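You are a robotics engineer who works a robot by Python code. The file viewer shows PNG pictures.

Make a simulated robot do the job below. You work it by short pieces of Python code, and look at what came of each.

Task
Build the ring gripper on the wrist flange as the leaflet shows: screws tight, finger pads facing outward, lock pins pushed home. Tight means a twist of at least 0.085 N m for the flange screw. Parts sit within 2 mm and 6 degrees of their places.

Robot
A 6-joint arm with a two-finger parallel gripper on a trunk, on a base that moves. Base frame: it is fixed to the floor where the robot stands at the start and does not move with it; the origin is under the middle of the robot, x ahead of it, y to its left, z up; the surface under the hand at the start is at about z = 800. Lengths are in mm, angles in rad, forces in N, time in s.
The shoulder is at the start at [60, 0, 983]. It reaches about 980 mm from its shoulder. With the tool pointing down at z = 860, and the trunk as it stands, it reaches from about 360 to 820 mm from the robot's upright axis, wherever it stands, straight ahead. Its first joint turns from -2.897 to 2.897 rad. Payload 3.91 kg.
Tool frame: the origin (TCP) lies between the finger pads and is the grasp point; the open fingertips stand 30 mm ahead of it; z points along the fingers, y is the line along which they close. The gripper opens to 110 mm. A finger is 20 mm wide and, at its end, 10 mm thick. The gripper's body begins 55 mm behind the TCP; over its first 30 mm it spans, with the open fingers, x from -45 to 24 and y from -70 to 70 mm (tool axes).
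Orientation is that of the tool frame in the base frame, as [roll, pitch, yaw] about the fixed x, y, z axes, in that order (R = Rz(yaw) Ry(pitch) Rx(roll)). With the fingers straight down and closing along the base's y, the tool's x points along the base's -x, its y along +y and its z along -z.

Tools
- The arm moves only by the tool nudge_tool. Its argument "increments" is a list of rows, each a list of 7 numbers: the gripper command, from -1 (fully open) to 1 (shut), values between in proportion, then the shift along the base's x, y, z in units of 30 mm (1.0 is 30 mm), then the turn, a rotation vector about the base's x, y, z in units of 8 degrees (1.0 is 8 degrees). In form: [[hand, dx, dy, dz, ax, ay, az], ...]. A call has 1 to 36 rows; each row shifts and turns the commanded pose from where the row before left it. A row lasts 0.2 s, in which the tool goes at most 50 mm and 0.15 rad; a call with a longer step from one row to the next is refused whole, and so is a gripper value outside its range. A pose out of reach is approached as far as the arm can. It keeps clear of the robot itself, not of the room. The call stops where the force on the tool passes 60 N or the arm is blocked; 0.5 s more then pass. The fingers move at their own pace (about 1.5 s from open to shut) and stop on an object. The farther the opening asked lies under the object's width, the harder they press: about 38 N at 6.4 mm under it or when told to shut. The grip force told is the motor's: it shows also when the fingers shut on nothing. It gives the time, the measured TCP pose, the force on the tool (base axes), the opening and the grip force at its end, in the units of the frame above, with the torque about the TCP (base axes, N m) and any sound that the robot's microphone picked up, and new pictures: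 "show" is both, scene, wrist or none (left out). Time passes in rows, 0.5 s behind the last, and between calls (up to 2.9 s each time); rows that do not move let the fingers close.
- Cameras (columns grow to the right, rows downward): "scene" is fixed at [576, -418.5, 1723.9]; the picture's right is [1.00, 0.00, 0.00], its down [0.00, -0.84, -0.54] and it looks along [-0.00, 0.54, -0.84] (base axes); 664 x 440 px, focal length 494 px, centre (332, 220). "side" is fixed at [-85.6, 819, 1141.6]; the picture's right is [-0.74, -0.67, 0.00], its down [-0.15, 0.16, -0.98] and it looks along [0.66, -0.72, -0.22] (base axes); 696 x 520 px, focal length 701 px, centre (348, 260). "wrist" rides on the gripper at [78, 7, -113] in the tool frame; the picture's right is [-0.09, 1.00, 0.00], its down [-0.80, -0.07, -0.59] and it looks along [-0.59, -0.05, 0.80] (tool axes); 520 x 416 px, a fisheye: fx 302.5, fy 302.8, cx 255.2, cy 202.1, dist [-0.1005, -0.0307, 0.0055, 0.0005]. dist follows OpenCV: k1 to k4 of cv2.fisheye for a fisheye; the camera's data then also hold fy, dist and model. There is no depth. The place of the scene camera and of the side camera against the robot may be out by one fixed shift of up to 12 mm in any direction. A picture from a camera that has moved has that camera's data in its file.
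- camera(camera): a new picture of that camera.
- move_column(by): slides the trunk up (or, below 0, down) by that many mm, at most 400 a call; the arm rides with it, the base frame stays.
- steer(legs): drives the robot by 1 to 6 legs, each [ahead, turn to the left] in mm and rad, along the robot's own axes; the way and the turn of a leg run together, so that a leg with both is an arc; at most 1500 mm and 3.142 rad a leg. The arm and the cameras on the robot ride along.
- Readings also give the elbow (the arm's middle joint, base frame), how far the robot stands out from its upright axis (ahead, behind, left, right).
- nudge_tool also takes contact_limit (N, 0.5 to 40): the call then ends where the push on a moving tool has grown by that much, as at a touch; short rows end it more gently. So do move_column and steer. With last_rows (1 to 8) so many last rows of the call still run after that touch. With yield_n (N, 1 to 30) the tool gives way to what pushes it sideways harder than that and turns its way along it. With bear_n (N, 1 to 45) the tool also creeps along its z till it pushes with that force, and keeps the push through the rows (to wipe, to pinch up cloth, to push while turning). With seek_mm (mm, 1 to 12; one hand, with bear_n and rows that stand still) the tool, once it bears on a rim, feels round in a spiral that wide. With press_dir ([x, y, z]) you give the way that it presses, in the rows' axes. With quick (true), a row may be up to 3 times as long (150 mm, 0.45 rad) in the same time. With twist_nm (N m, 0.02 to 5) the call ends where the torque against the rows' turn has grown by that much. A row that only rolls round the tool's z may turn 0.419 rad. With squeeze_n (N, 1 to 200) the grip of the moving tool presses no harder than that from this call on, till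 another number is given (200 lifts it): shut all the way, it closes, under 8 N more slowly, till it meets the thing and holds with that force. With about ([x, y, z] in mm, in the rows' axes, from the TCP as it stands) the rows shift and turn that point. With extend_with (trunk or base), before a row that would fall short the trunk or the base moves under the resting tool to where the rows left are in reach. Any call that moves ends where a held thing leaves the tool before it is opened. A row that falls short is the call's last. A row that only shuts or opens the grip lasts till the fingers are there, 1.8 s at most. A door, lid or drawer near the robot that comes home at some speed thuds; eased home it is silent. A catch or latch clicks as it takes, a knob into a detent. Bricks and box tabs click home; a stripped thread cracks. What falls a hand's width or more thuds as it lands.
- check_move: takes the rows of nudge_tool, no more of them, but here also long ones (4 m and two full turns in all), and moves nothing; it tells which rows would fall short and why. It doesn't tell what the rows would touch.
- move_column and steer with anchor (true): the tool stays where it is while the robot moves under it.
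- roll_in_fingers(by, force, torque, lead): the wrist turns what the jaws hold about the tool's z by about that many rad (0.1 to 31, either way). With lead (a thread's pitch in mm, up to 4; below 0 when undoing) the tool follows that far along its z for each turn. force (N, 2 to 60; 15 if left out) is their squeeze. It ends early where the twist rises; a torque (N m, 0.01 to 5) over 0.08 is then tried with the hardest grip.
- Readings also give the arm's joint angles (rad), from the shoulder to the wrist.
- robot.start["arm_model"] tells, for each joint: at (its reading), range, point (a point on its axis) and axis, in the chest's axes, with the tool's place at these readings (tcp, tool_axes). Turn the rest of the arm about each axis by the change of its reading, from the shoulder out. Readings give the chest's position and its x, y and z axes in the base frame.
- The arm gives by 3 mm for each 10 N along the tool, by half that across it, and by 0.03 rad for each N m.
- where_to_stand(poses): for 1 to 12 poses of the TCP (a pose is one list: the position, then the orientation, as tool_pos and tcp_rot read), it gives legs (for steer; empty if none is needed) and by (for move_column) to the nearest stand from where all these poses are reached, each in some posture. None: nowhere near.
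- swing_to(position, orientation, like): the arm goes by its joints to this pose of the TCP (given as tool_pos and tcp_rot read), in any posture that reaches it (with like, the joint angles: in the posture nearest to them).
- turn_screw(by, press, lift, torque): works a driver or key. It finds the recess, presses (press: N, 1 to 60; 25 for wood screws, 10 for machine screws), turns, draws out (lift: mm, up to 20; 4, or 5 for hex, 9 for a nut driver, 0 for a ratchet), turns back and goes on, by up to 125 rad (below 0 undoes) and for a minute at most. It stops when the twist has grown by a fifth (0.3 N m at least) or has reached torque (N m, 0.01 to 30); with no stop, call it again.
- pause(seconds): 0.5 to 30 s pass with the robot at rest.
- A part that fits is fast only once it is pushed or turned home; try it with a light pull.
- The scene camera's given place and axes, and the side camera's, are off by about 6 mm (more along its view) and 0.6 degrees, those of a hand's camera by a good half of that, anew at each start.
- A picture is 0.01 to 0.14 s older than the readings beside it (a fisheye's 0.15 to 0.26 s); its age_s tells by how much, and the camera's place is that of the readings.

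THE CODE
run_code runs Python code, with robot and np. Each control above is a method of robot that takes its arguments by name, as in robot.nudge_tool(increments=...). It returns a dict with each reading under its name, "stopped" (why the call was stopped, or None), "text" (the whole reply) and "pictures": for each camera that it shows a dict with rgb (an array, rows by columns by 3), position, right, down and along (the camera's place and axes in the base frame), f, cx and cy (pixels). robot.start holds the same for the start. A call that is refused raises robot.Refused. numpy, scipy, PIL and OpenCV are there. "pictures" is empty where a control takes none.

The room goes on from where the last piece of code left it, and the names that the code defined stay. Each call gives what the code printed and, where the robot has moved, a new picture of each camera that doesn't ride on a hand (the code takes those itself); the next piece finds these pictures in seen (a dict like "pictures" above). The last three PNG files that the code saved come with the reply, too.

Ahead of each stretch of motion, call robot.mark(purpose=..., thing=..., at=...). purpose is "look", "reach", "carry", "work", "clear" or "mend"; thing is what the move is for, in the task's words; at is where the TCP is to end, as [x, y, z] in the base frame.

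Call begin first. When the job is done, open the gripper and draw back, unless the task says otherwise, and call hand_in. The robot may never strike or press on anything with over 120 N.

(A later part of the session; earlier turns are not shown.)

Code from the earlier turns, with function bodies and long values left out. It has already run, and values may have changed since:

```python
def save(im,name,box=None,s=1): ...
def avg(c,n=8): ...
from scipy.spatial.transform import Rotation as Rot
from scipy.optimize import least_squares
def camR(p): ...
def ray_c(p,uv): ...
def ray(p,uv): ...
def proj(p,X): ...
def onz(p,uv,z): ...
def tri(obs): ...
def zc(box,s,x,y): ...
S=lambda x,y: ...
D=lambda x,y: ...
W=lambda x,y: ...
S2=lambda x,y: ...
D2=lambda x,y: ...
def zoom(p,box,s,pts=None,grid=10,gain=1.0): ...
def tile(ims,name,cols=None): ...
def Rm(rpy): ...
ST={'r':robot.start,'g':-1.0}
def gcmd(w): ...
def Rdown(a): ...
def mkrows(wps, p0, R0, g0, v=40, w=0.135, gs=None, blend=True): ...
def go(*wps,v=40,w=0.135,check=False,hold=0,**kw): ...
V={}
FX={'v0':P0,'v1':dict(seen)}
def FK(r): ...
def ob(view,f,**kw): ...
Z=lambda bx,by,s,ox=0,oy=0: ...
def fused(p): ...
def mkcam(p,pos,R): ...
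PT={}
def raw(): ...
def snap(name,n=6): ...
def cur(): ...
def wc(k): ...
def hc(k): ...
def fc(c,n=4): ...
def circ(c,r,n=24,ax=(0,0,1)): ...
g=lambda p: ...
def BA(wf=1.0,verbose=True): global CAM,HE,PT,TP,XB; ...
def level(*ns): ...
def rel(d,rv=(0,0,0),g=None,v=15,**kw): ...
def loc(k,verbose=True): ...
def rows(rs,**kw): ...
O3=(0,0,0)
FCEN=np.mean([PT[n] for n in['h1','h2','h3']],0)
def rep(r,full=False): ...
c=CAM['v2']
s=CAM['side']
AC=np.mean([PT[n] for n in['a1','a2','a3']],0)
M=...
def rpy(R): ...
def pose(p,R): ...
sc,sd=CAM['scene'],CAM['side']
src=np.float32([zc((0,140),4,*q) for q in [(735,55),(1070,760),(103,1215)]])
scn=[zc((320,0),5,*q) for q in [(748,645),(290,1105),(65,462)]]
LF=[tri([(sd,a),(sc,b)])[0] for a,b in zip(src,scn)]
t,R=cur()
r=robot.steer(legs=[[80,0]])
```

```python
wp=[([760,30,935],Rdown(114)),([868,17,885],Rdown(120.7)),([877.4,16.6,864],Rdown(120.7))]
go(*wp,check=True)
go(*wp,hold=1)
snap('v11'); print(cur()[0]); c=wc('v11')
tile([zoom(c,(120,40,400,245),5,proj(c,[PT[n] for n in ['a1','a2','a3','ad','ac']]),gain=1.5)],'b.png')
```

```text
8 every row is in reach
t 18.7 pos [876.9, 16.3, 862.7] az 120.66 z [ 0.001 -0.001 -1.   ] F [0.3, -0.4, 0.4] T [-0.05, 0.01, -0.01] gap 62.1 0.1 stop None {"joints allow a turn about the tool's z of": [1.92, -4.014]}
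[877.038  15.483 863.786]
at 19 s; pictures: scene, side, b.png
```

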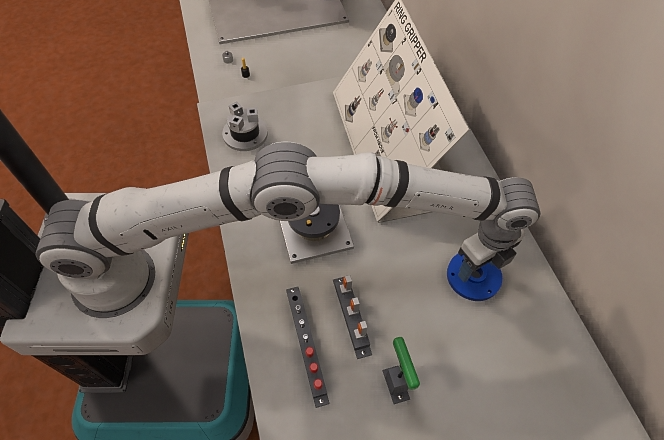

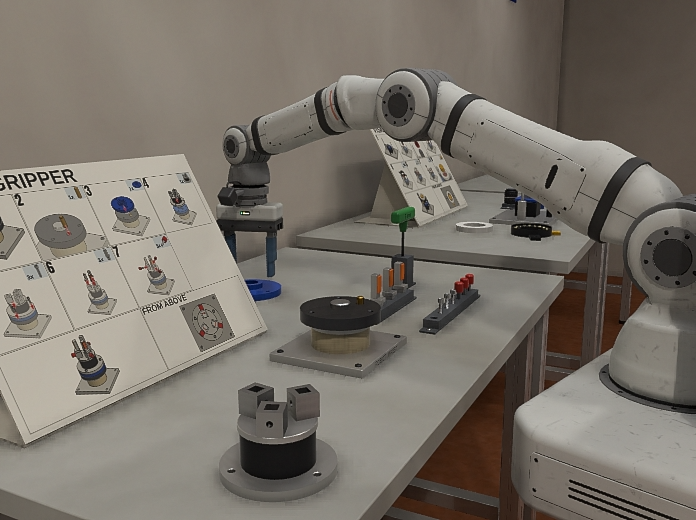

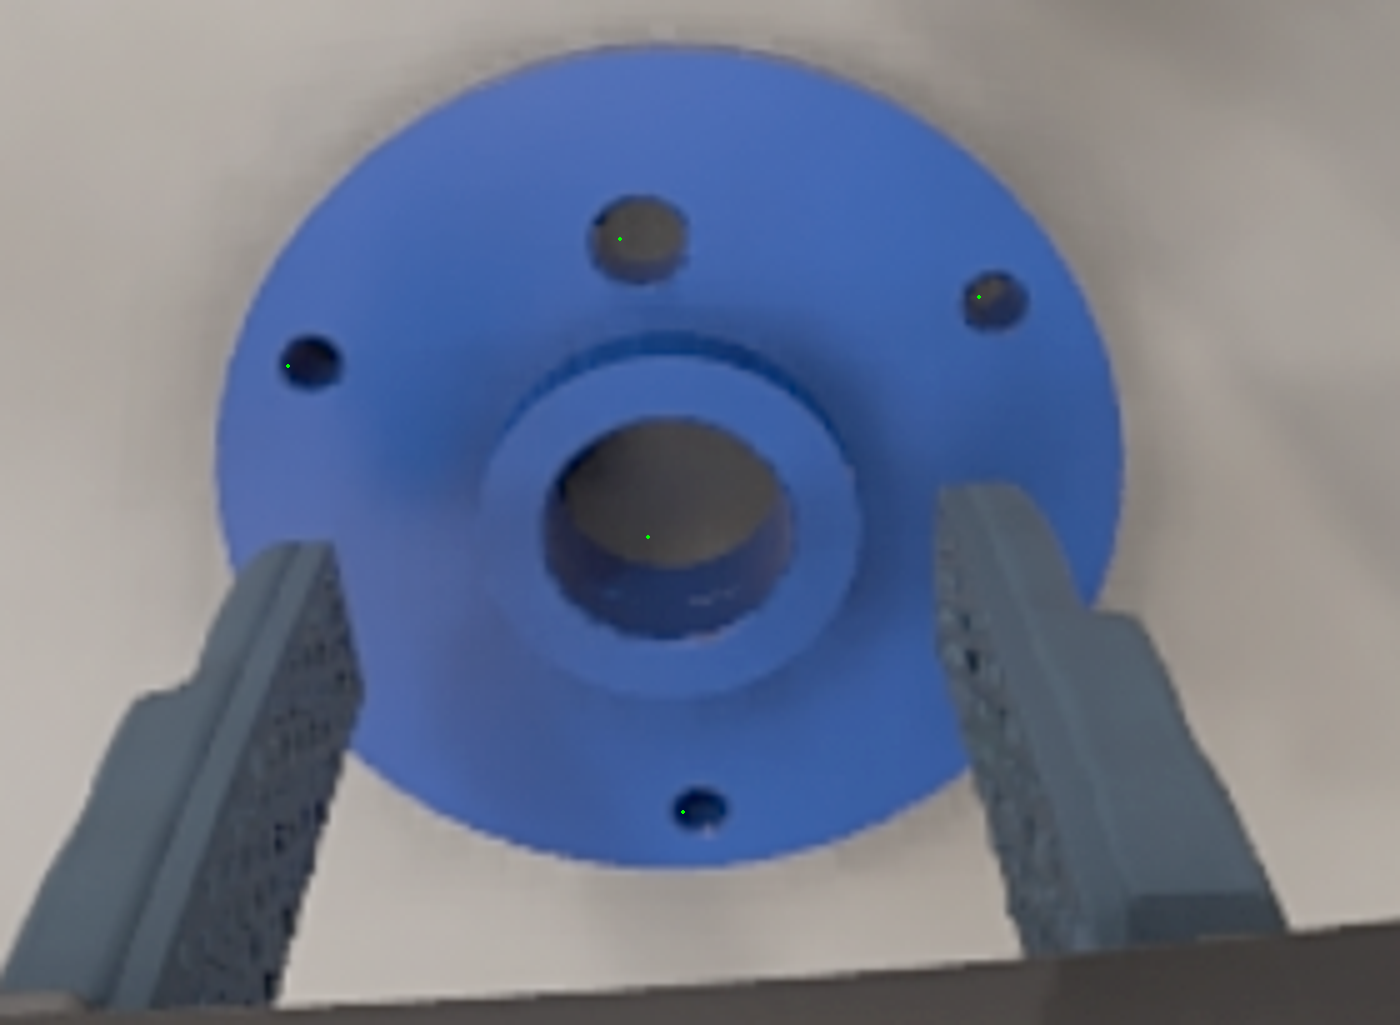

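```python
RH=45.65; RD=32.85
def pol(r,a,z=0): return np.array([r*np.cos(np.radians(a)),r*np.sin(np.radians(a)),z])
AMOD={'ad':pol(RD,0),'a1':pol(RH,60),'a2':pol(RH,-60),'a3':pol(RH,180)}
Rflip=np.diag([1.,-1,-1])
def fitobj(cam,mod,uv,t0,R0,tilt=4.,zs=50):
    ns=list(uv); X=np.array([mod[n] for n in ns]); U=np.array([uv[n] for n in ns])
    f=lambda x:(np.array(t0)+x[:3],R0@Rot.from_rotvec(x[3:]/1000).as_matrix())
    def res(x):
        t,R=f(x); return np.r_[x[2]/zs,x[3:5]/tilt,((proj(cam,t+X@R.T)-U)/.25).ravel()]
    s=least_squares(res,np.zeros(6)); t,R=f(s.x)
    print('obj',t,'rot deg',np.degrees(s.x[3:]/1000),'res',(s.fun[3:]*.25).round(2)); return t,R
z=Z(120,40,5); uv=dict(ad=z(638,239),a1=z(311,363),a2=z(995,300),a3=z(700,810))
ta,Ra=fitobj(hc('v11'),AMOD,uv,[0,0,51],Rflip)
t,R=cur(); d=R@(ta-[0,0,31.3]); print(d)
rows([(gcmd(54),[d[0],d[1],-7]),(gcmd(54),(0,0,d[2]+11)),(gcmd(54),(0,0,-2.5)),(gcmd(54),(0,0,-1.5))],contact_limit=5)
snap('v12'); print(cur()[0]); h=hc('v12')
tile([zoom(h,(110,40,390,245),5,proj(h,[np.array([0,0,31.3])+Rflip@AMOD[n] for n in AMOD]),gain=1.5)],'b.png')
```

```text
obj [ 0.573  3.171 51.418] rot deg [-0.06   0.063  0.262] res [ 0.23 -0.04 -0.21  0.03 -0.12  0.07  0.08 -0.08]
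[  2.425   2.101 -20.12 ]
t 20.2 pos [880.0, 19.1, 843.2] az 120.66 z [ 0.001 -0.001 -1.   ] F [0.1, 0.4, 0.6] T [-0.02, 0.04, 0.01] gap 54.0 0.0 stop None {"joints allow a turn about the tool's z of": [1.92, -4.014]}
[880.051  18.467 843.472]
at 20 s; pictures: scene, side, b.png
```

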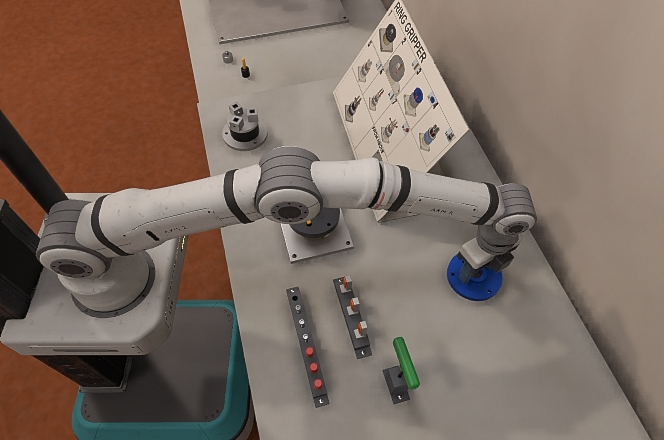

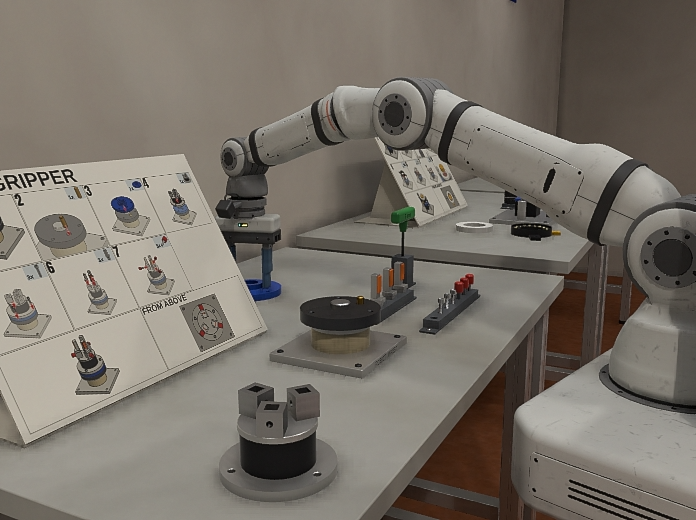

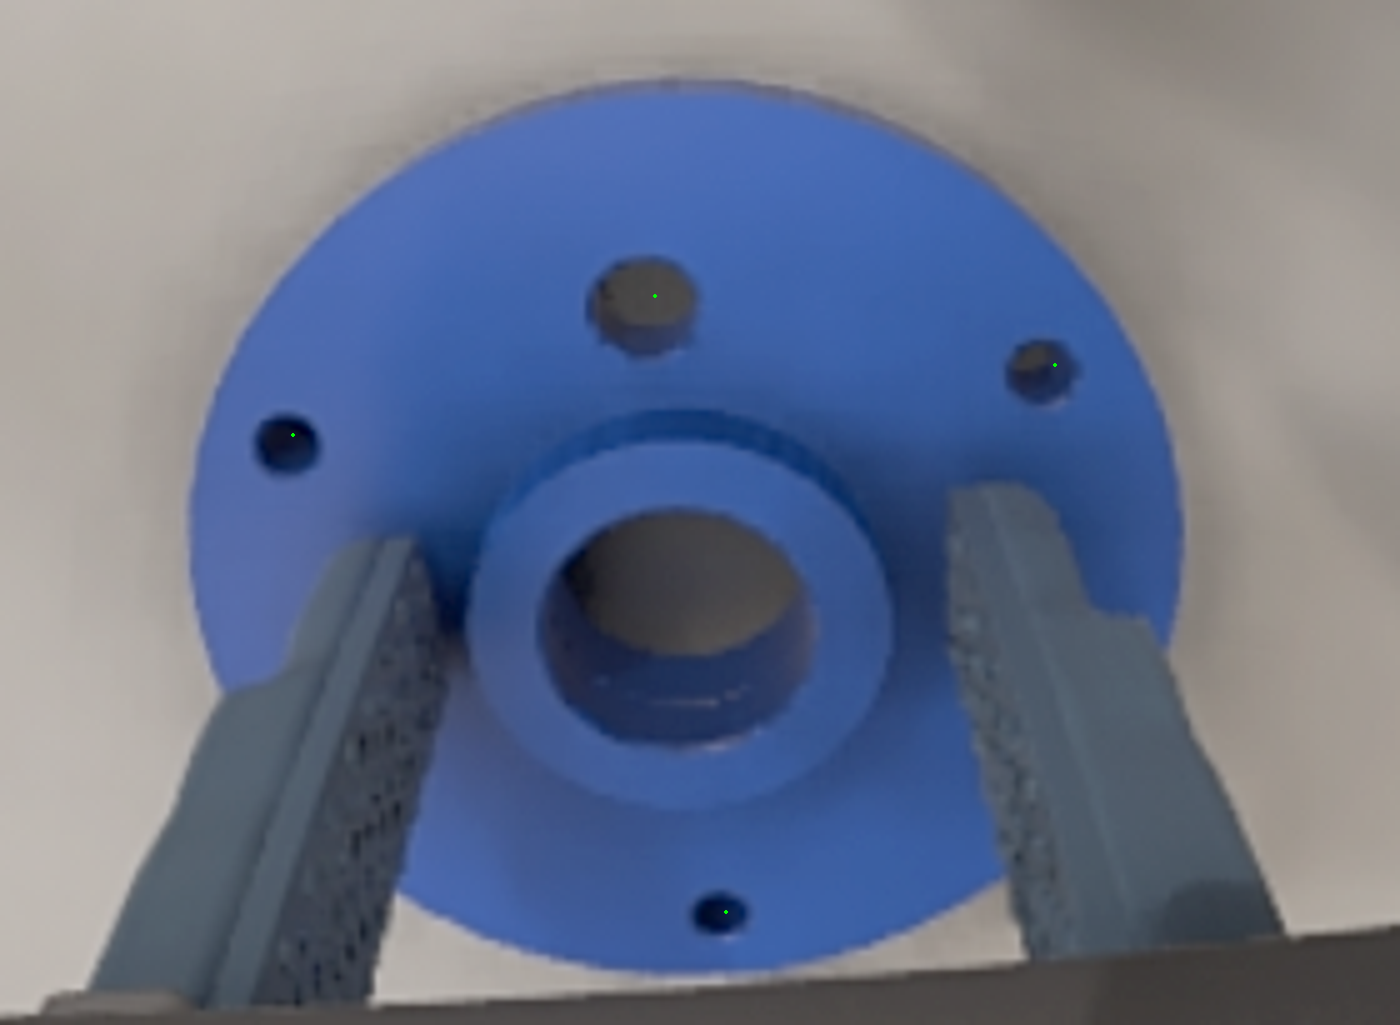

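```python
rows([(1,O3)],squeeze_n=200)
snap('v13')
assert 37<ST['r']['finger_gap']<44
robot.mark(purpose='carry',thing='blue adapter plate',at=[543.5,135.8,908])
t,R=cur()
wp=[(t+[-2,0,18],None),([800,30,925],Rdown(145)),([600,108,945],Rdown(232)),([548,133,936],Rdown(252)),([543.8,135.2,924],Rdown(255.2))]
go(*wp,hold=1)
snap('v14'); print(cur()[0]); c=wc('v14')
tile([zoom(c,(70,0,430,245),4,proj(c,[PT[n] for n in ['pA','pB','pC','pD','boss']]+[PT['hd']+[0,0,9.7]]),gain=1.5)],'a.png')
s=fc('side');FX['v14']={'side':s}
tile([zoom(s,(285,240,405,350),9)],'c.png')
```

```text
t 21.3 pos [879.2, 18.6, 843.6] az 120.66 z [ 0.001 -0.001 -1.   ] F [-0.6, -0.5, 0.5] T [-0.04, 0.16, -0.02] gap 43.2 38.3 stop None {'mean force': [-0.03, 0.15, 0.63], "joints allow a turn about the tool's z of": [1.92, -4.014]}
t 25.6 pos [543.4, 135.2, 924.5] az -104.97 z [-0.005 -0.003 -1.   ] F [0.8, 0.7, -2.5] T [0.01, -0.03, 0.01] gap 43.2 37.9 stop None {"joints allow a turn about the tool's z of": [4.014, -1.92]}
[543.725 135.883 924.681]
at 26 s; pictures: scene, side, a.png, c.png
```

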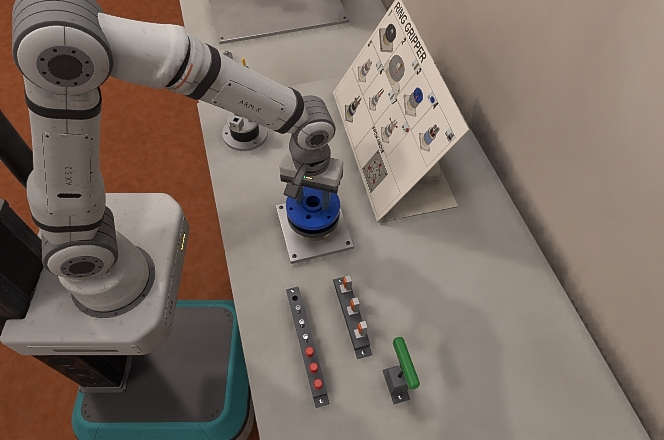

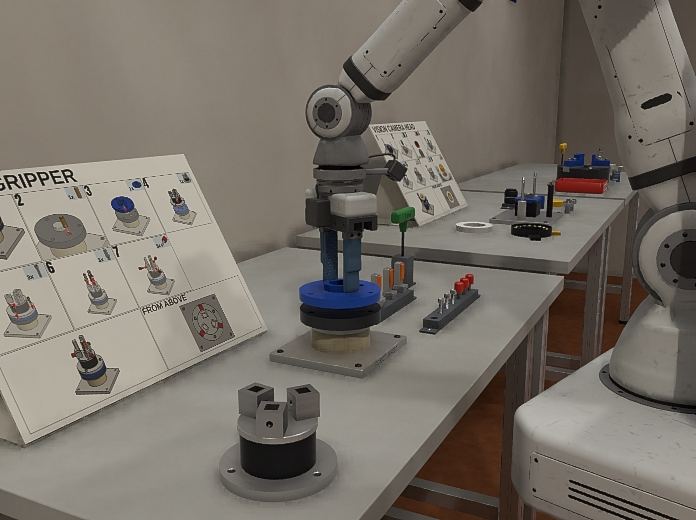

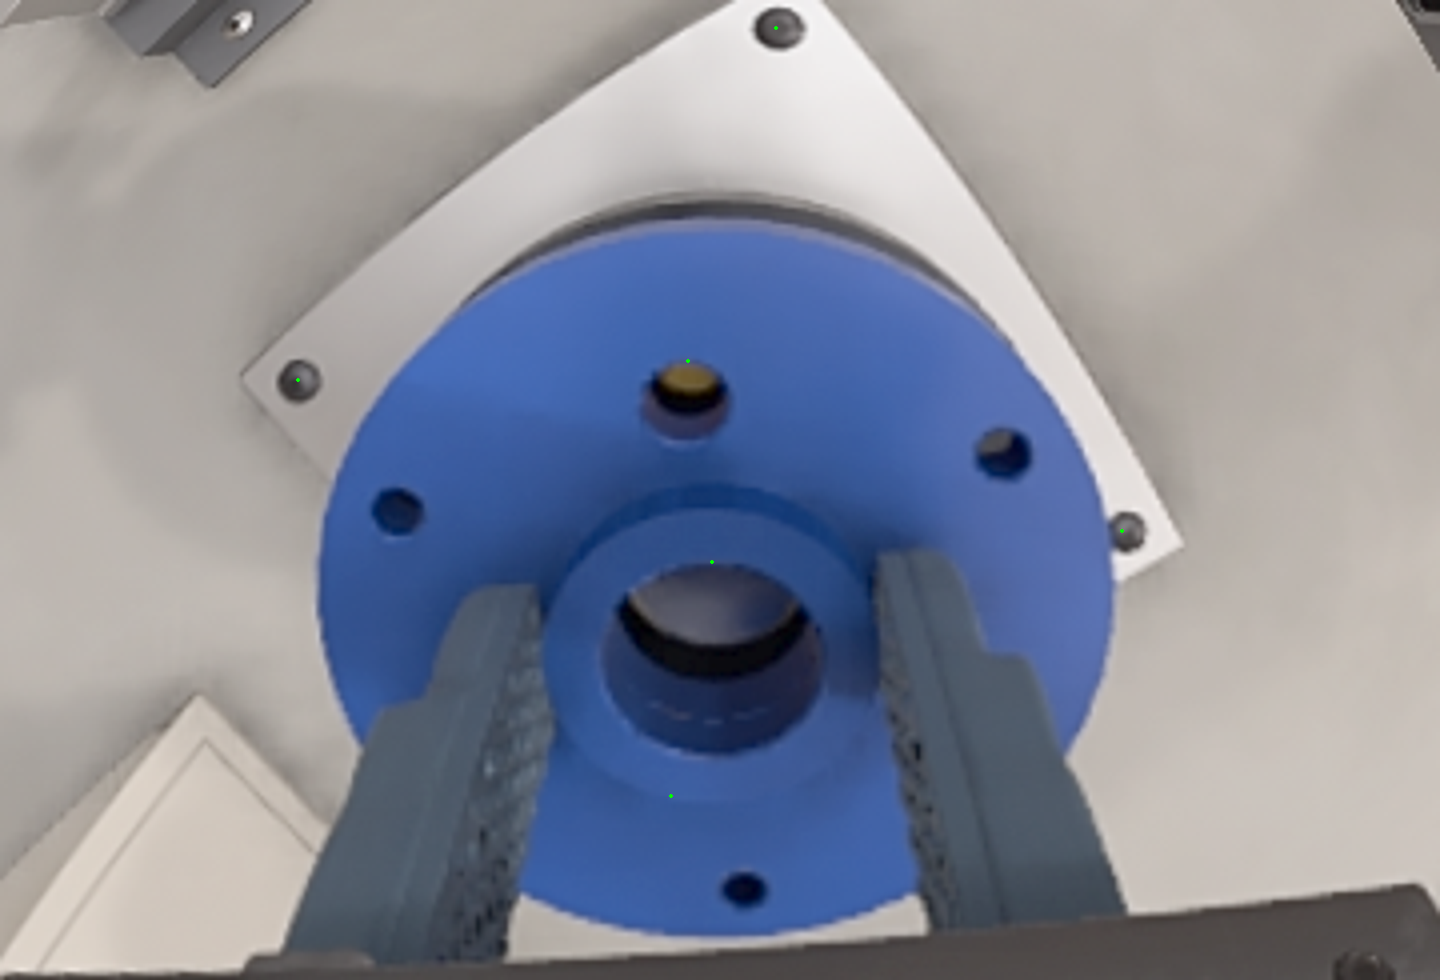

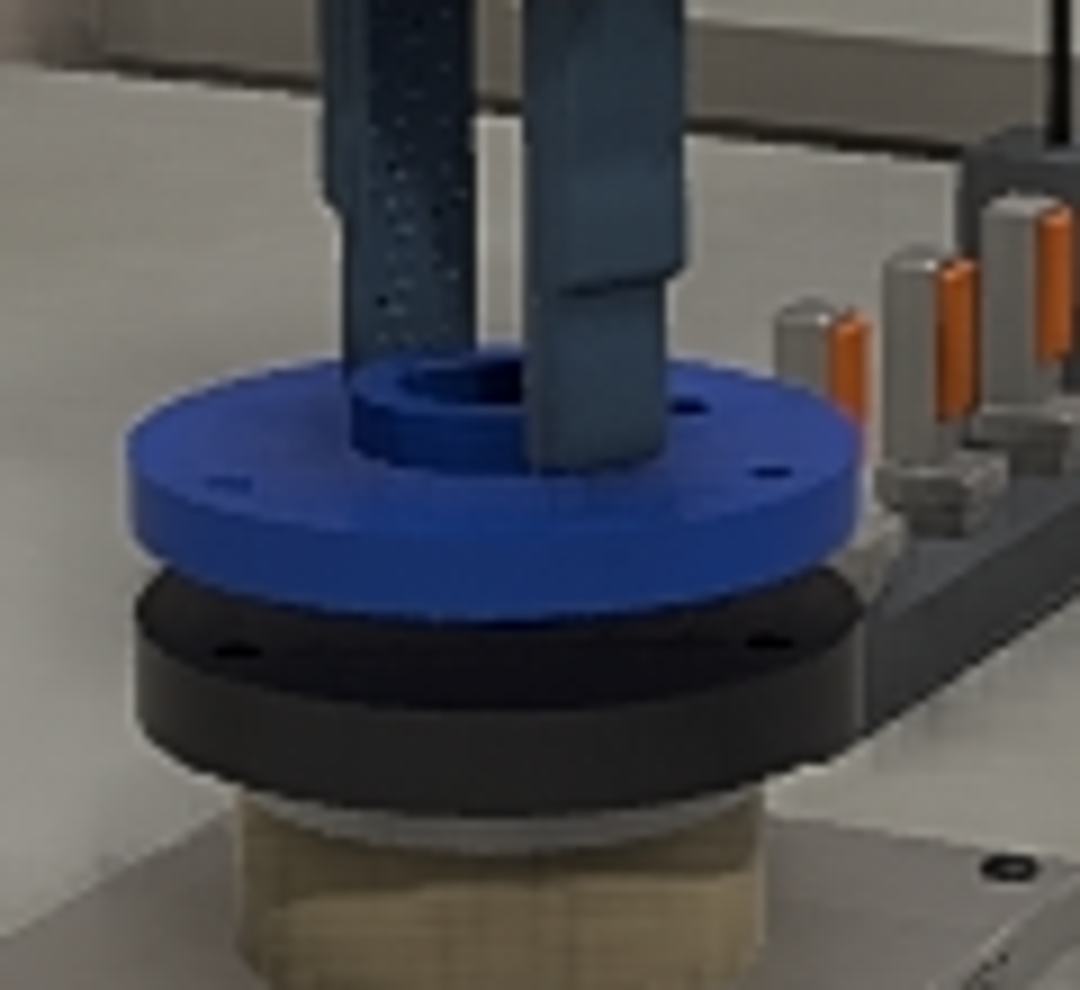

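```python
z=Z(70,0,4)
ob('v14',z,pC=(780,28),pD=(299,381),pA=(1126,532),r2=(237,24))
BA(verbose=['pA','pC','pD','r2','hd','boss'])
FCEN=np.mean([PT[n] for n in['h1','h2','h3']],0)
FAZ=np.mean([np.degrees(np.arctan2(*(PT[n]-FCEN)[1::-1]))%360+o for n,o in[('h1',60),('h2',180),('h3',-60),('hd',0)]]); print(FCEN,FAZ,[np.linalg.norm(PT[n]-FCEN) for n in['h1','h2','h3','hd']])
ta,Ra=fitobj(hc('v14'),AMOD,dict(ad=z(686,402),a1=z(398,511),a2=z(1003,453),a3=z(745,890)),[0,0,31],Rflip,tilt=10)
t,R=TP['v14']; 
az=lambda R: np.degrees(np.arctan2(R[1,0],R[0,0]))%360
print(t+R@ta,az(R@Ra),(R@Ra)[:,2], 'delta',FCEN-(t+R@ta))
```

```text
cost 68.15734434484523 216 he [-2.74   3.262  1.609 -5.39  -4.557 -0.575 -0.411  0.889] [-0.894  1.277 -2.145 -0.901] sd [0.406 0.174 0.54  1.002 2.047 1.498 0.113 0.167]
fixed [ -2.939 -15.412   6.576  -6.224  -9.371  -7.952] [-4.14  -4.299  0.902  2.012  1.512  1.521]
v4 [-0.71  -0.266 -0.07  -0.921  0.712 -1.29 ] [507.109 -37.874 853.107]
v5 [-0.326  0.313 -0.012  0.066 -0.043 -1.025] [508.677 -36.749 851.261]
v6 [ 0.     0.04   0.723  0.441 -0.772 -0.649] [534.077 106.448 922.726]
v14 [ 0.586 -0.351 -0.92   1.627  0.485 -0.35 ] [544.311 135.533 923.761]
pA [470.08 181.58 812.32] {'scene': 0.2, 'side': 0.1, 'v0': 0.2, 'v1': 0.2, 'v6': 0.1, 'v14': 0.1}
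pC [503.82  59.16 812.35] {'scene': 0.1, 'side': 0.2, 'v1': 0.2, 'v2': 0.2, 'v6': 0.1, 'v14': 0.2}
hd [535.14 104.13 865.74] {'scene': 0.1, 'side': 0.4, 'v0': 0.1, 'v1': 0.2, 'v2': 0.4}
boss [543.49 135.74 872.5 ] {'scene': 0.1, 'side': 0.3, 'v0': 0.4, 'v1': 0.4, 'v2': 0.5, 'v6': 0.3}
r2 [599.99   5.29 804.1 ] {'v1': 0.6, 'scene': 0.4, 'v3': 0.2, 'v4': 0.1, 'v5': 0.1, 'v6': 0.1, 'v14': 0.2}
pD [616.67  90.06 812.33] {'v2': 0.5, 'scene': 0.2, 'v3': 0.3, 'v14': 0.1}
[543.402 135.905 865.748] 255.3642346507161 [np.float64(45.68290874890526), np.float64(45.67005142684952), np.float64(45.542839669096914), np.float64(32.82782696811998)]
obj [-0.822  0.254 32.209] rot deg [-0.053  0.174  0.318] res [-0.05 -0.3   0.07  0.21  0.03  0.14 -0.05 -0.05]
[544.126 136.381 891.552] 255.33906965218142 [ 0.005 -0.003  1.   ] delta [ -0.723  -0.476 -25.804]
at 26 s; pictures: none, as the robot has not moved
```

```python
rows([(1,(-0.8,-0.6,-1.5))]+[(1,(0,0,-2.5))]*7,contact_limit=8)
snap('v15'); print(cur()[0]); c=wc('v15')
tile([zoom(c,(70,0,430,245),4,proj(c,[PT[n] for n in ['pA','pC','pD','boss']]+[PT['hd']+[0,0,9.7]]),gain=1.5)],'a.png')
s=fc('side')
tile([zoom(s,(285,240,405,350),9)],'c.png')
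```

```text
t 27.9 pos [544.1, 135.3, 909.7] az -105.14 z [-0.002 -0.004 -1.   ] F [-0.1, 0.8, -2.3] T [0.0, -0.05, 0.05] gap 43.2 38.0 stop stopped in row 8: the force on the tool changed by as much as was asked; the commanded pose now lies on the row's line, as far along as the tool got {"joints allow a turn about the tool's z of": [4.014, -1.92]}
[544.319 135.35  909.548]
at 28 s; pictures: scene, side, a.png, c.png
```

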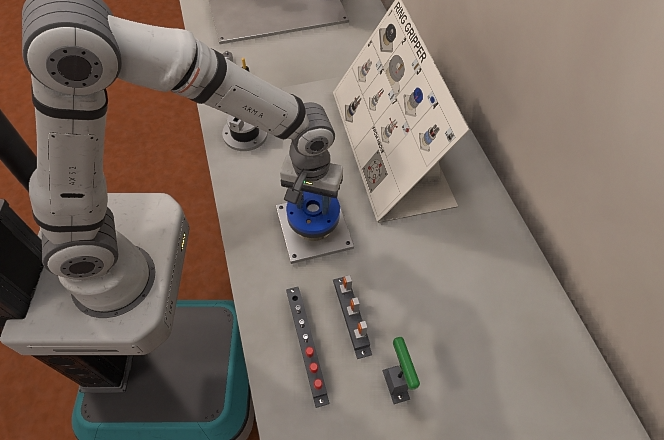

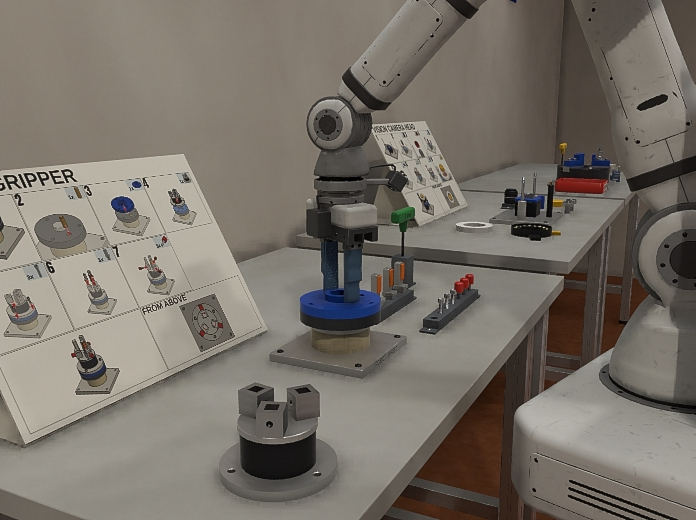

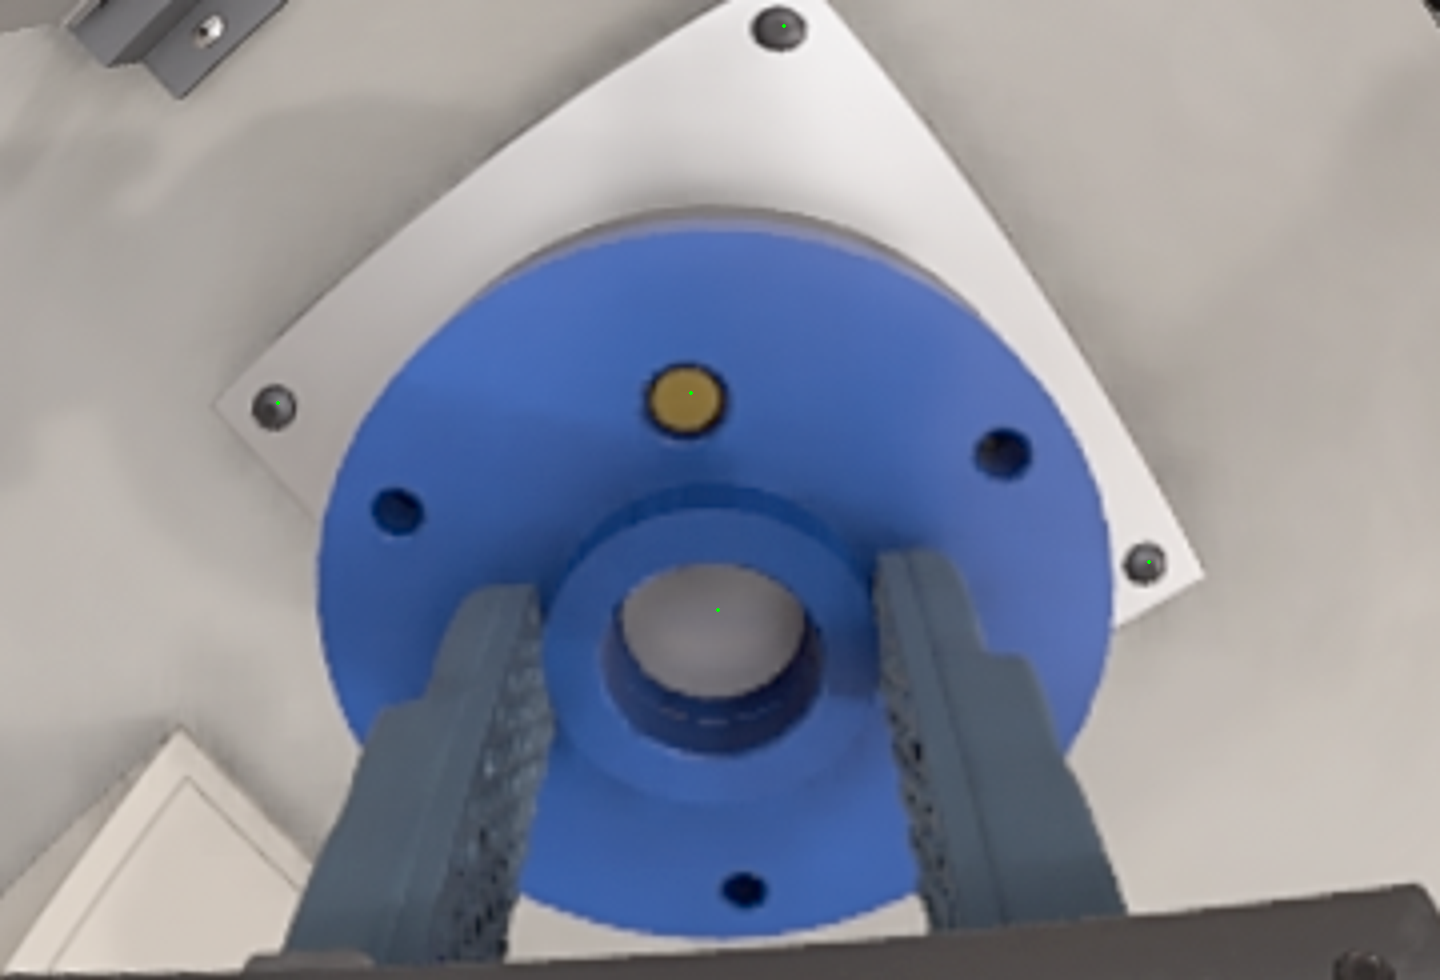

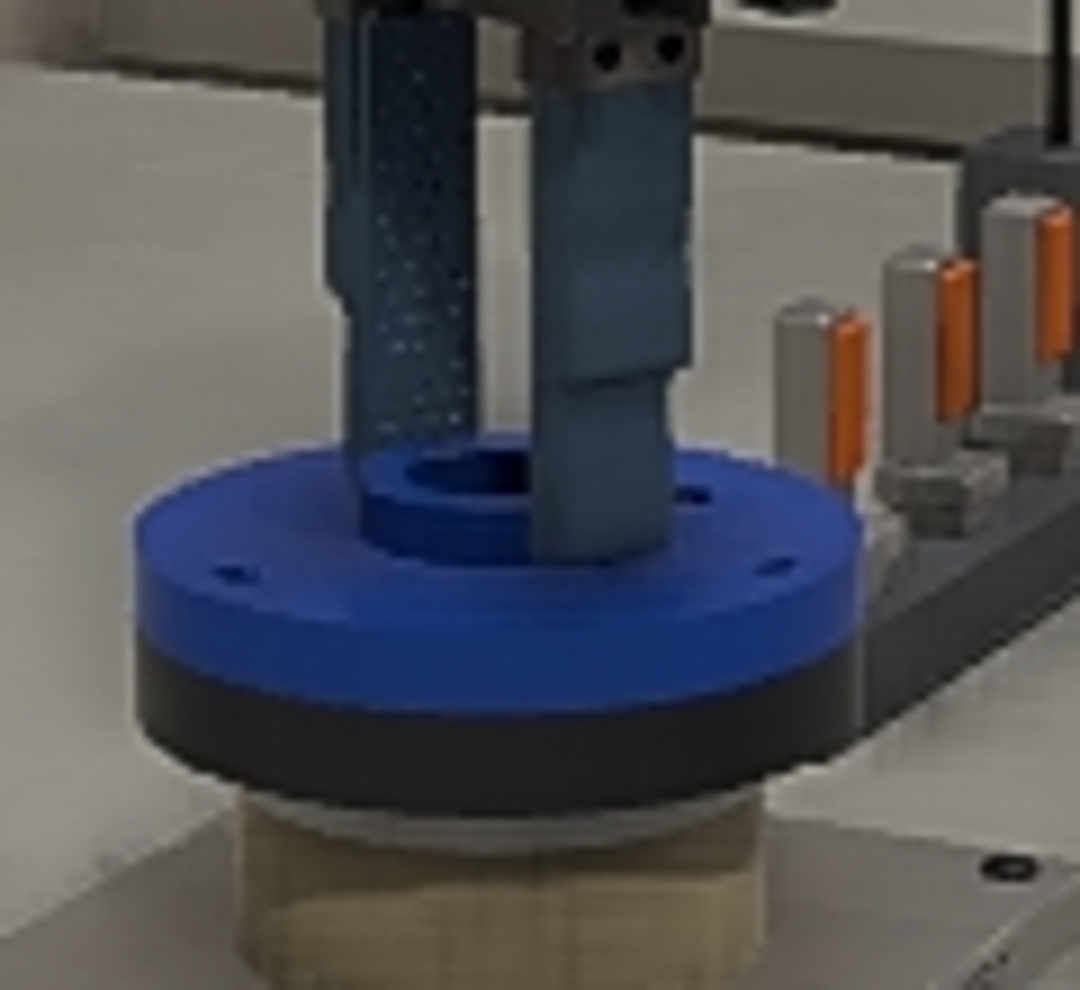

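```python
z=Z(70,0,4); ob('v15',z,pC=(779,29),pD=(274,407),pA=(1145,563),r2=(207,32)); t,R=loc('v15'); print('adapter',t+R@ta)
BC=np.mean([PT[n] for n in['j1','j2','j3']],0); print(BC)
for n in['j1','j2','j3','b1','b2']:
    d=PT[n]-BC; print(n,np.hypot(*d[:2]),np.degrees(np.arctan2(d[1],d[0])),d[2])
def Rz(a): return Rot.from_euler('z',a,degrees=True).as_matrix()
# jaw top corners
w=Z(310,30,8)
for a,qs in [(247.6,[(301,312),(441,360),(395,487),(258,440)]),(7.6,[(438,545),(561,540),(566,667),(442,676)]),(127.6,[(616,288),(679,388),(584,469),(514,374)])]:
    print([(Rz(-a)@(onz(CAM['v0'],w(*q),BC[2])-BC)).round(1)[:2] for q in qs])
def bodyM(c,a,rt=36,rc=35,hj=22,ht=6):
    M=[circ(c+[0,0,-65.4],55.7,40),circ(c+[0,0,-74.6],55.7,40),circ(c+[0,0,-65.4],rc,40),circ(c+[0,0,-hj],rt,40),circ(c+[0,0,-hj-ht],rt,40)]
    for k in range(3): M.append(c+np.array([[26+x,y,zz] for x in(-11,11) for y in(-11.5,11.5) for zz in(0,-hj)]+[[37,0,-11]])@Rz(a+120*k).T)
    return np.vstack(M)
M=bodyM(BC,7.6)
tile([zoom(CAM['side'],(210,370,350,510),8,proj(CAM['side'],M),gain=1.4)],'a.png')
tile([zoom(CAM['v0'],(310,30,410,130),8,proj(CAM['v0'],M)),zoom(CAM['scene'],(210,90,280,160),11,proj(CAM['scene'],M))],'b.png')
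```

```text
v15 corr [-0.867 -0.376 -0.042  1.557  0.597 -2.932] true [543.453 134.974 909.506] az -105.23 z [-0.003 -0.001 -1.   ] res [0.03 0.18 0.3  0.23]
adapter [543.338 135.789 877.296]
[368.269 410.512 875.65 ]
j1 25.973426329605815 -112.41715646744093 0.006130529753136216
j2 25.769659571416774 127.38484537791308 0.013225021956941418
j3 25.794682376435745 7.8762111987101555 -0.01935555170985026
b1 45.69176255540564 -172.0528700854715 -65.44263497652287
b2 45.718165735470336 -52.57071708109382 -65.43561166594475
[array([ 38.7, -10.3]), array([ 14.1, -12.9]), array([12.9, 10.7]), array([37.2, 12.7])]
[array([ 13.5, -10.1]), array([14.7, 12.4]), array([37.6, 11.6]), array([ 36.7, -11.6])]
[array([38.7, 11.4]), array([38.3, -9.4]), array([ 14.3, -11.1]), array([13.5,  9.5])]
at 28 s; pictures: a.png, b.png
```

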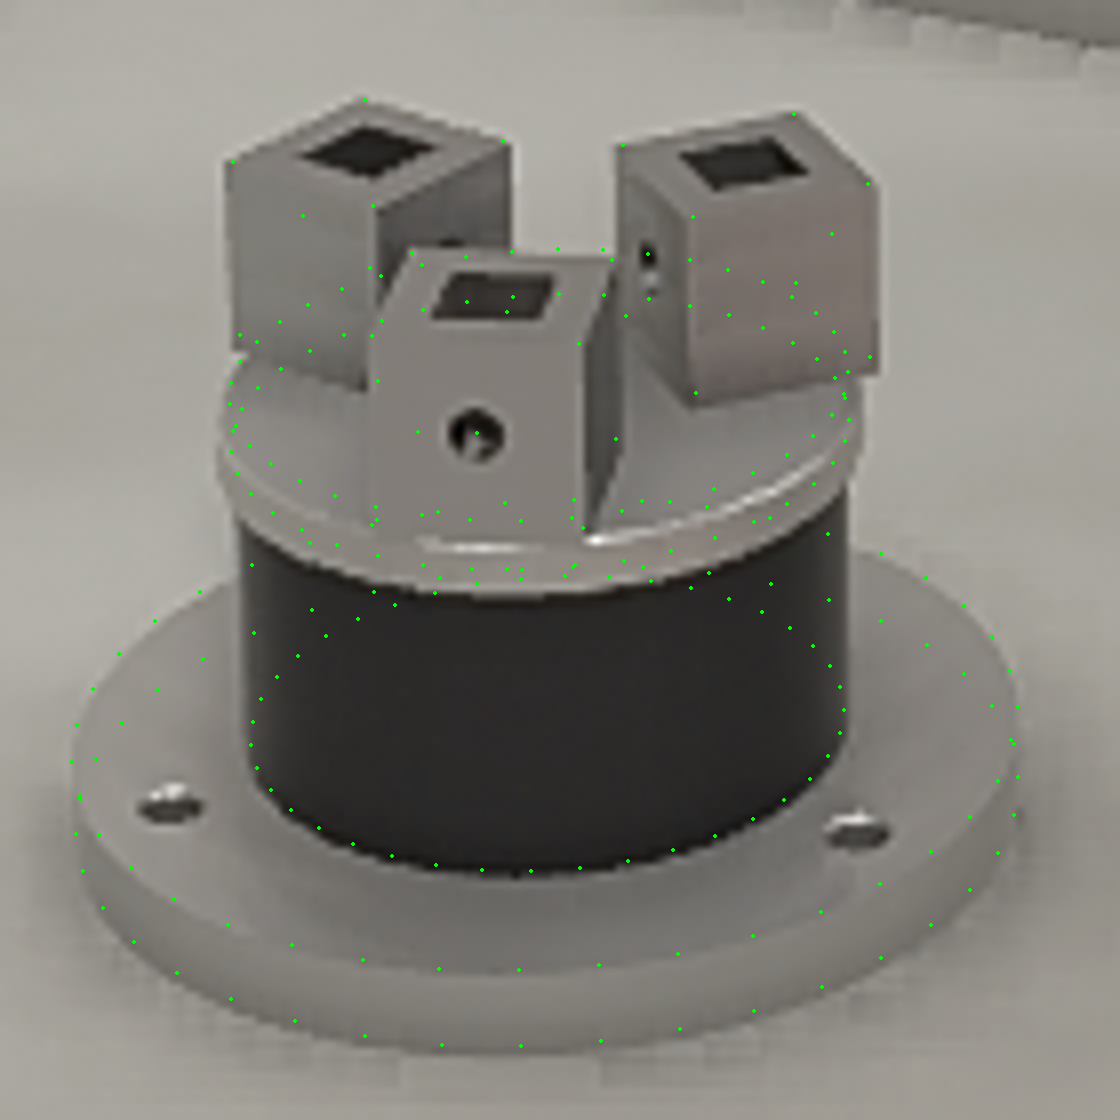

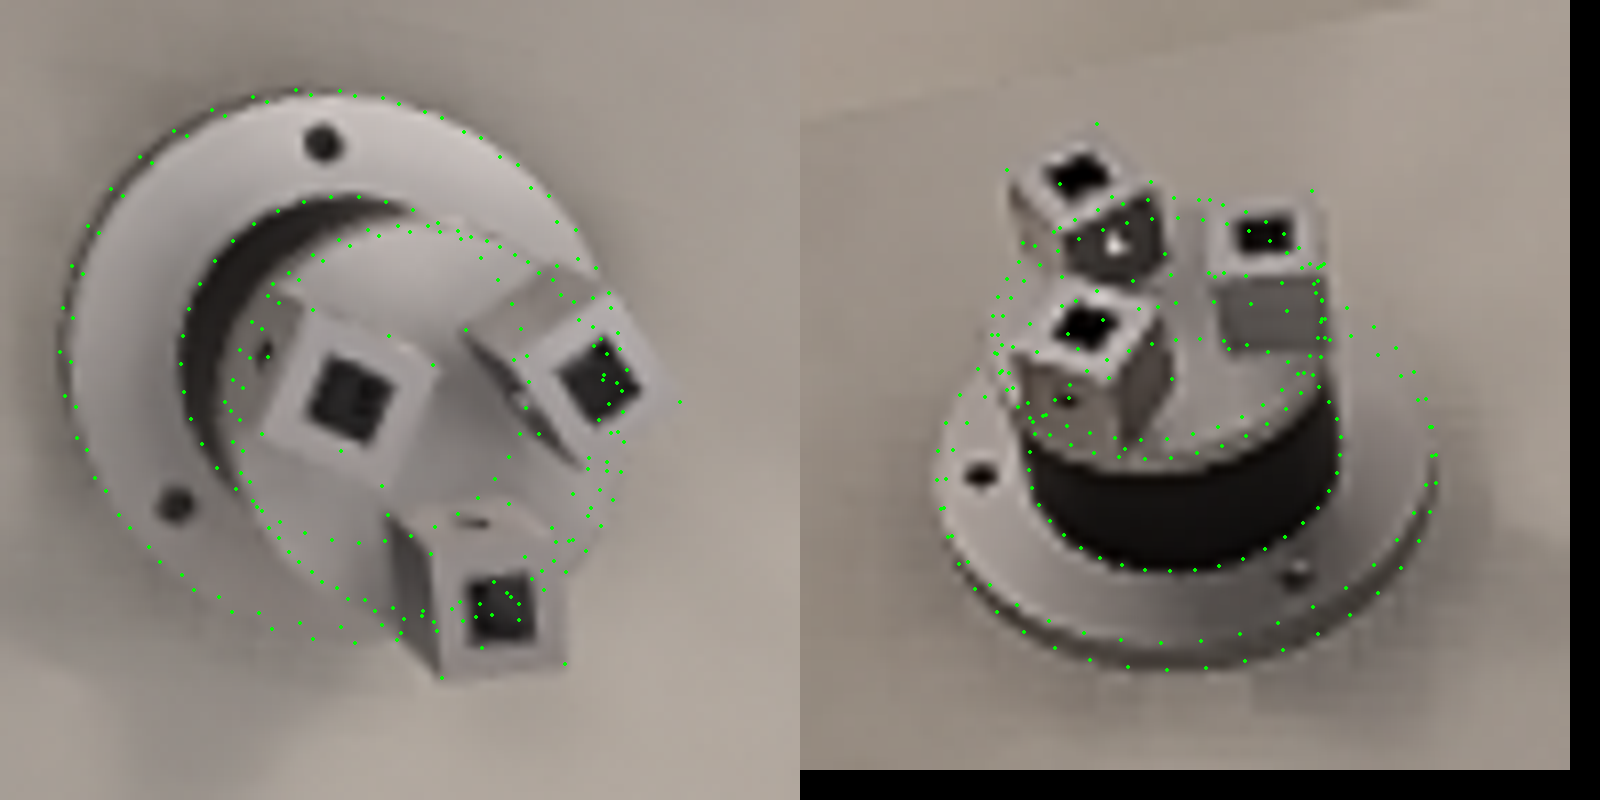

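```python
robot.mark(purpose='clear',thing='blue adapter plate',at=[540,141,940])
rows([(gcmd(56),O3)])
t,R=cur()
robot.mark(purpose='reach',thing='gripper body',at=[368.3,410.5,871])
wp=[(t+[0,0,22],None,gcmd(56)),([510,190,955],Rdown(260),gcmd(98)),([385,385,945],Rdown(276)),([368.3,410.5,920],Rdown(277.6))]
go(*wp,check=True)
go(*wp,hold=1)
snap('v16'); print(cur()[0]); c=wc('v16')
tile([zoom(c,(110,20,390,245),5,proj(c,[PT[n] for n in ['j1','j2','j3','b1','b2']]),gain=1.2)],'b.png')
```

```text
t 28.4 pos [544.3, 135.4, 909.6] az -105.14 z [-0.002 -0.004 -1.   ] F [-0.5, -0.3, -0.7] T [0.0, 0.0, 0.0] gap 56.2 0.0 stop None {'mean force': [0.06, -0.1, -0.66], "joints allow a turn about the tool's z of": [4.014, -1.92]}
11 every row is in reach
t 31.1 pos [368.2, 410.4, 919.9] az -82.22 z [-0.001  0.003 -1.   ] F [-0.2, -0.1, 0.6] T [0.02, 0.03, 0.01] gap 97.8 0.1 stop None {"joints allow a turn about the tool's z of": [3.665, -2.269]}
[368.115 410.64  919.279]
at 31 s; pictures: scene, side, b.png
```

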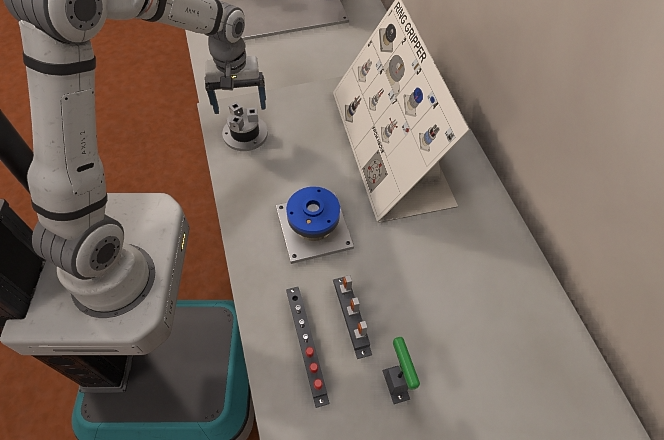

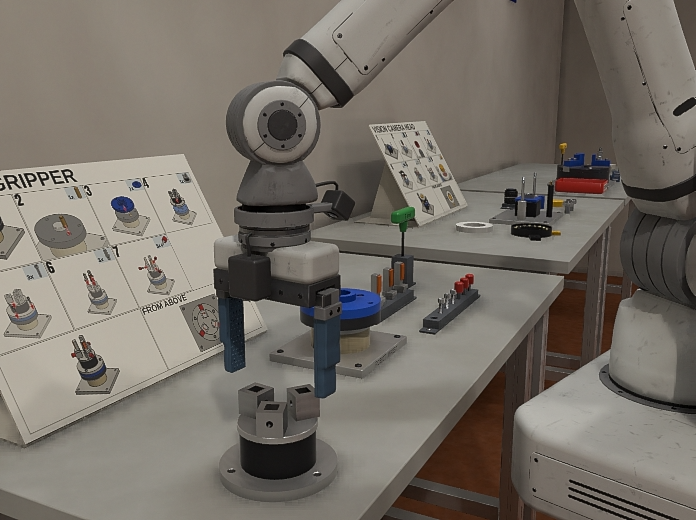

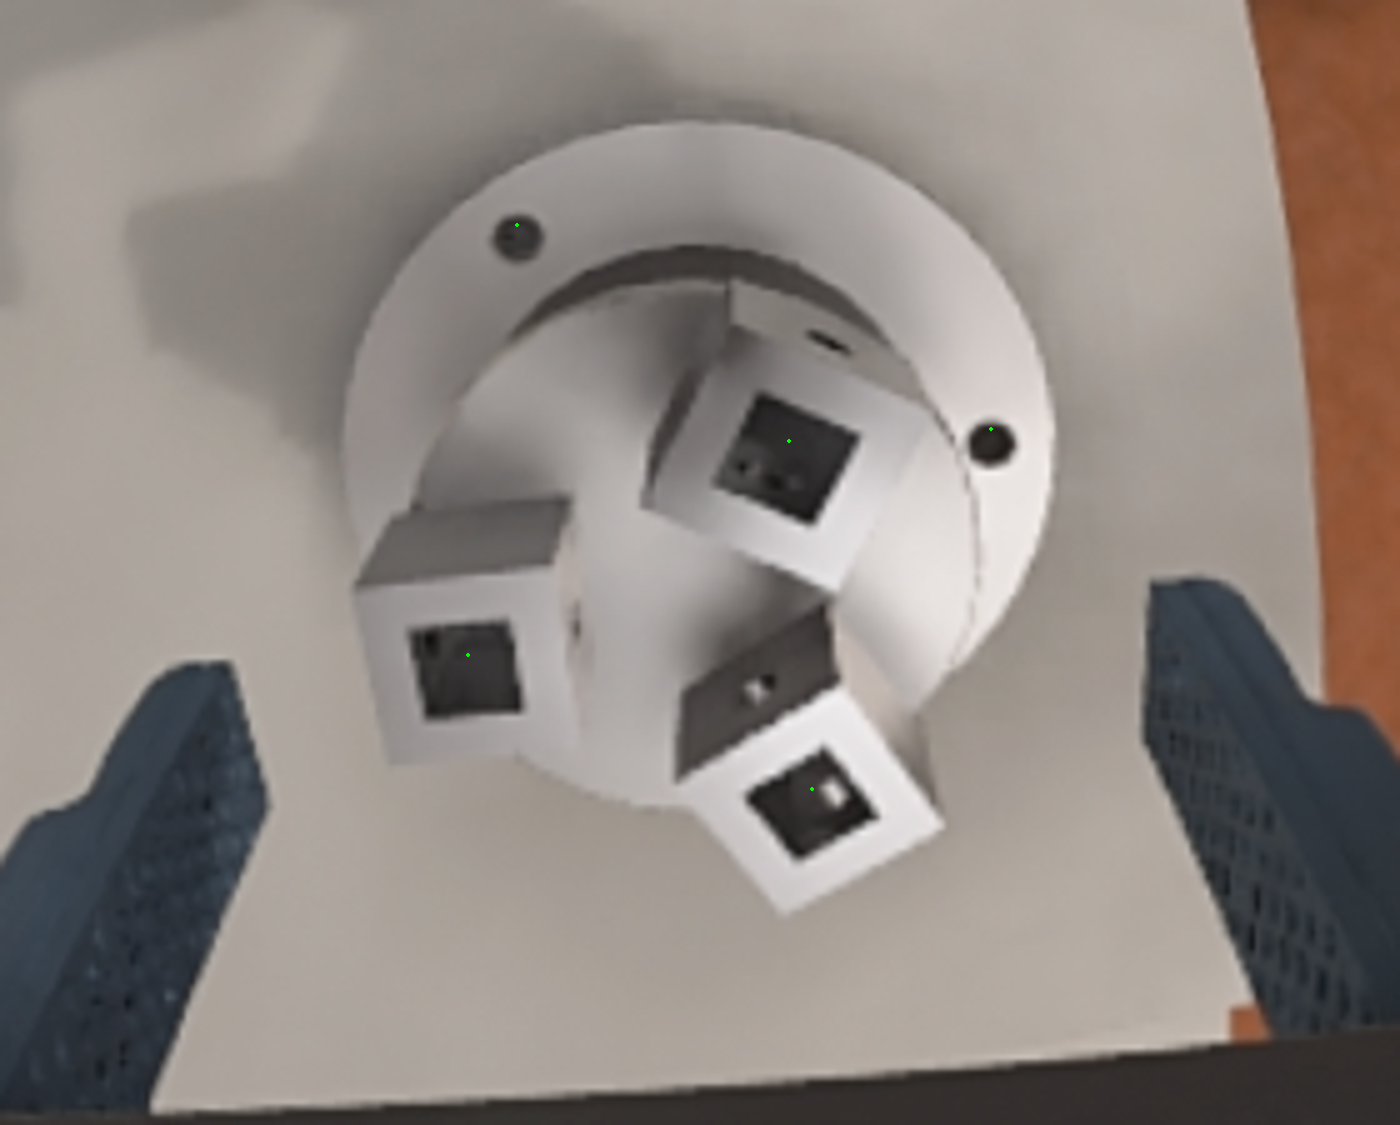

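```python
RJ=25.75
BMOD={'j3':pol(RJ,90),'j1':pol(RJ,-30),'j2':pol(RJ,-150),'b2':pol(RH,30,-65.5),'b1':pol(RH,-90,-65.5),'b3':pol(RH,150,-65.5)}
z=Z(110,20,5)
tb,Rb=fitobj(hc('v16'),BMOD,dict(j1=z(786.5,459),j3=z(467.5,669.5),j2=z(812,804.5),b2=z(518,238),b1=z(992,444)),[0,0,44],Rflip)
h=hc('v16'); q=onz(h,[z(*a) for a in[(761,392),(860,434),(812,527),(713,483)]],tb[2]); print('socket',np.linalg.norm(q-np.roll(q,1,0),axis=1))
t,R=cur(); d=R@(tb-[0,0,-5]); print(d, az(R@Rb)-az(R))
go((t+[d[0],d[1],-15],Rdown(az(R@Rb)),gcmd(92)),(t+d,None),v=22)
snap('v17'); h=hc('v17')
tile([zoom(h,(110,20,390,245),5,proj(h,[np.array([0,0,-5])+Rflip@BMOD[n] for n in BMOD]),gain=1.2)],'b.png')
```

```text
obj [-1.428 -0.398 42.906] rot deg [-0.183  0.018 -0.144] res [ 0.11 -0.01 -0.01  0.   -0.01  0.01 -0.05  0.03 -0.08 -0.03]
socket [11.814 11.658 12.203 12.037]
[  0.157   1.625 -47.901] -0.14447225060501978
t 32.3 pos [368.7, 411.6, 872.0] az -82.22 z [-0.001  0.003 -1.   ] F [0.3, 0.1, -0.1] T [0.01, -0.02, 0.01] gap 91.6 0.0 stop None {"joints allow a turn about the tool's z of": [3.665, -2.269]}
at 32 s; pictures: scene, side, b.png
```

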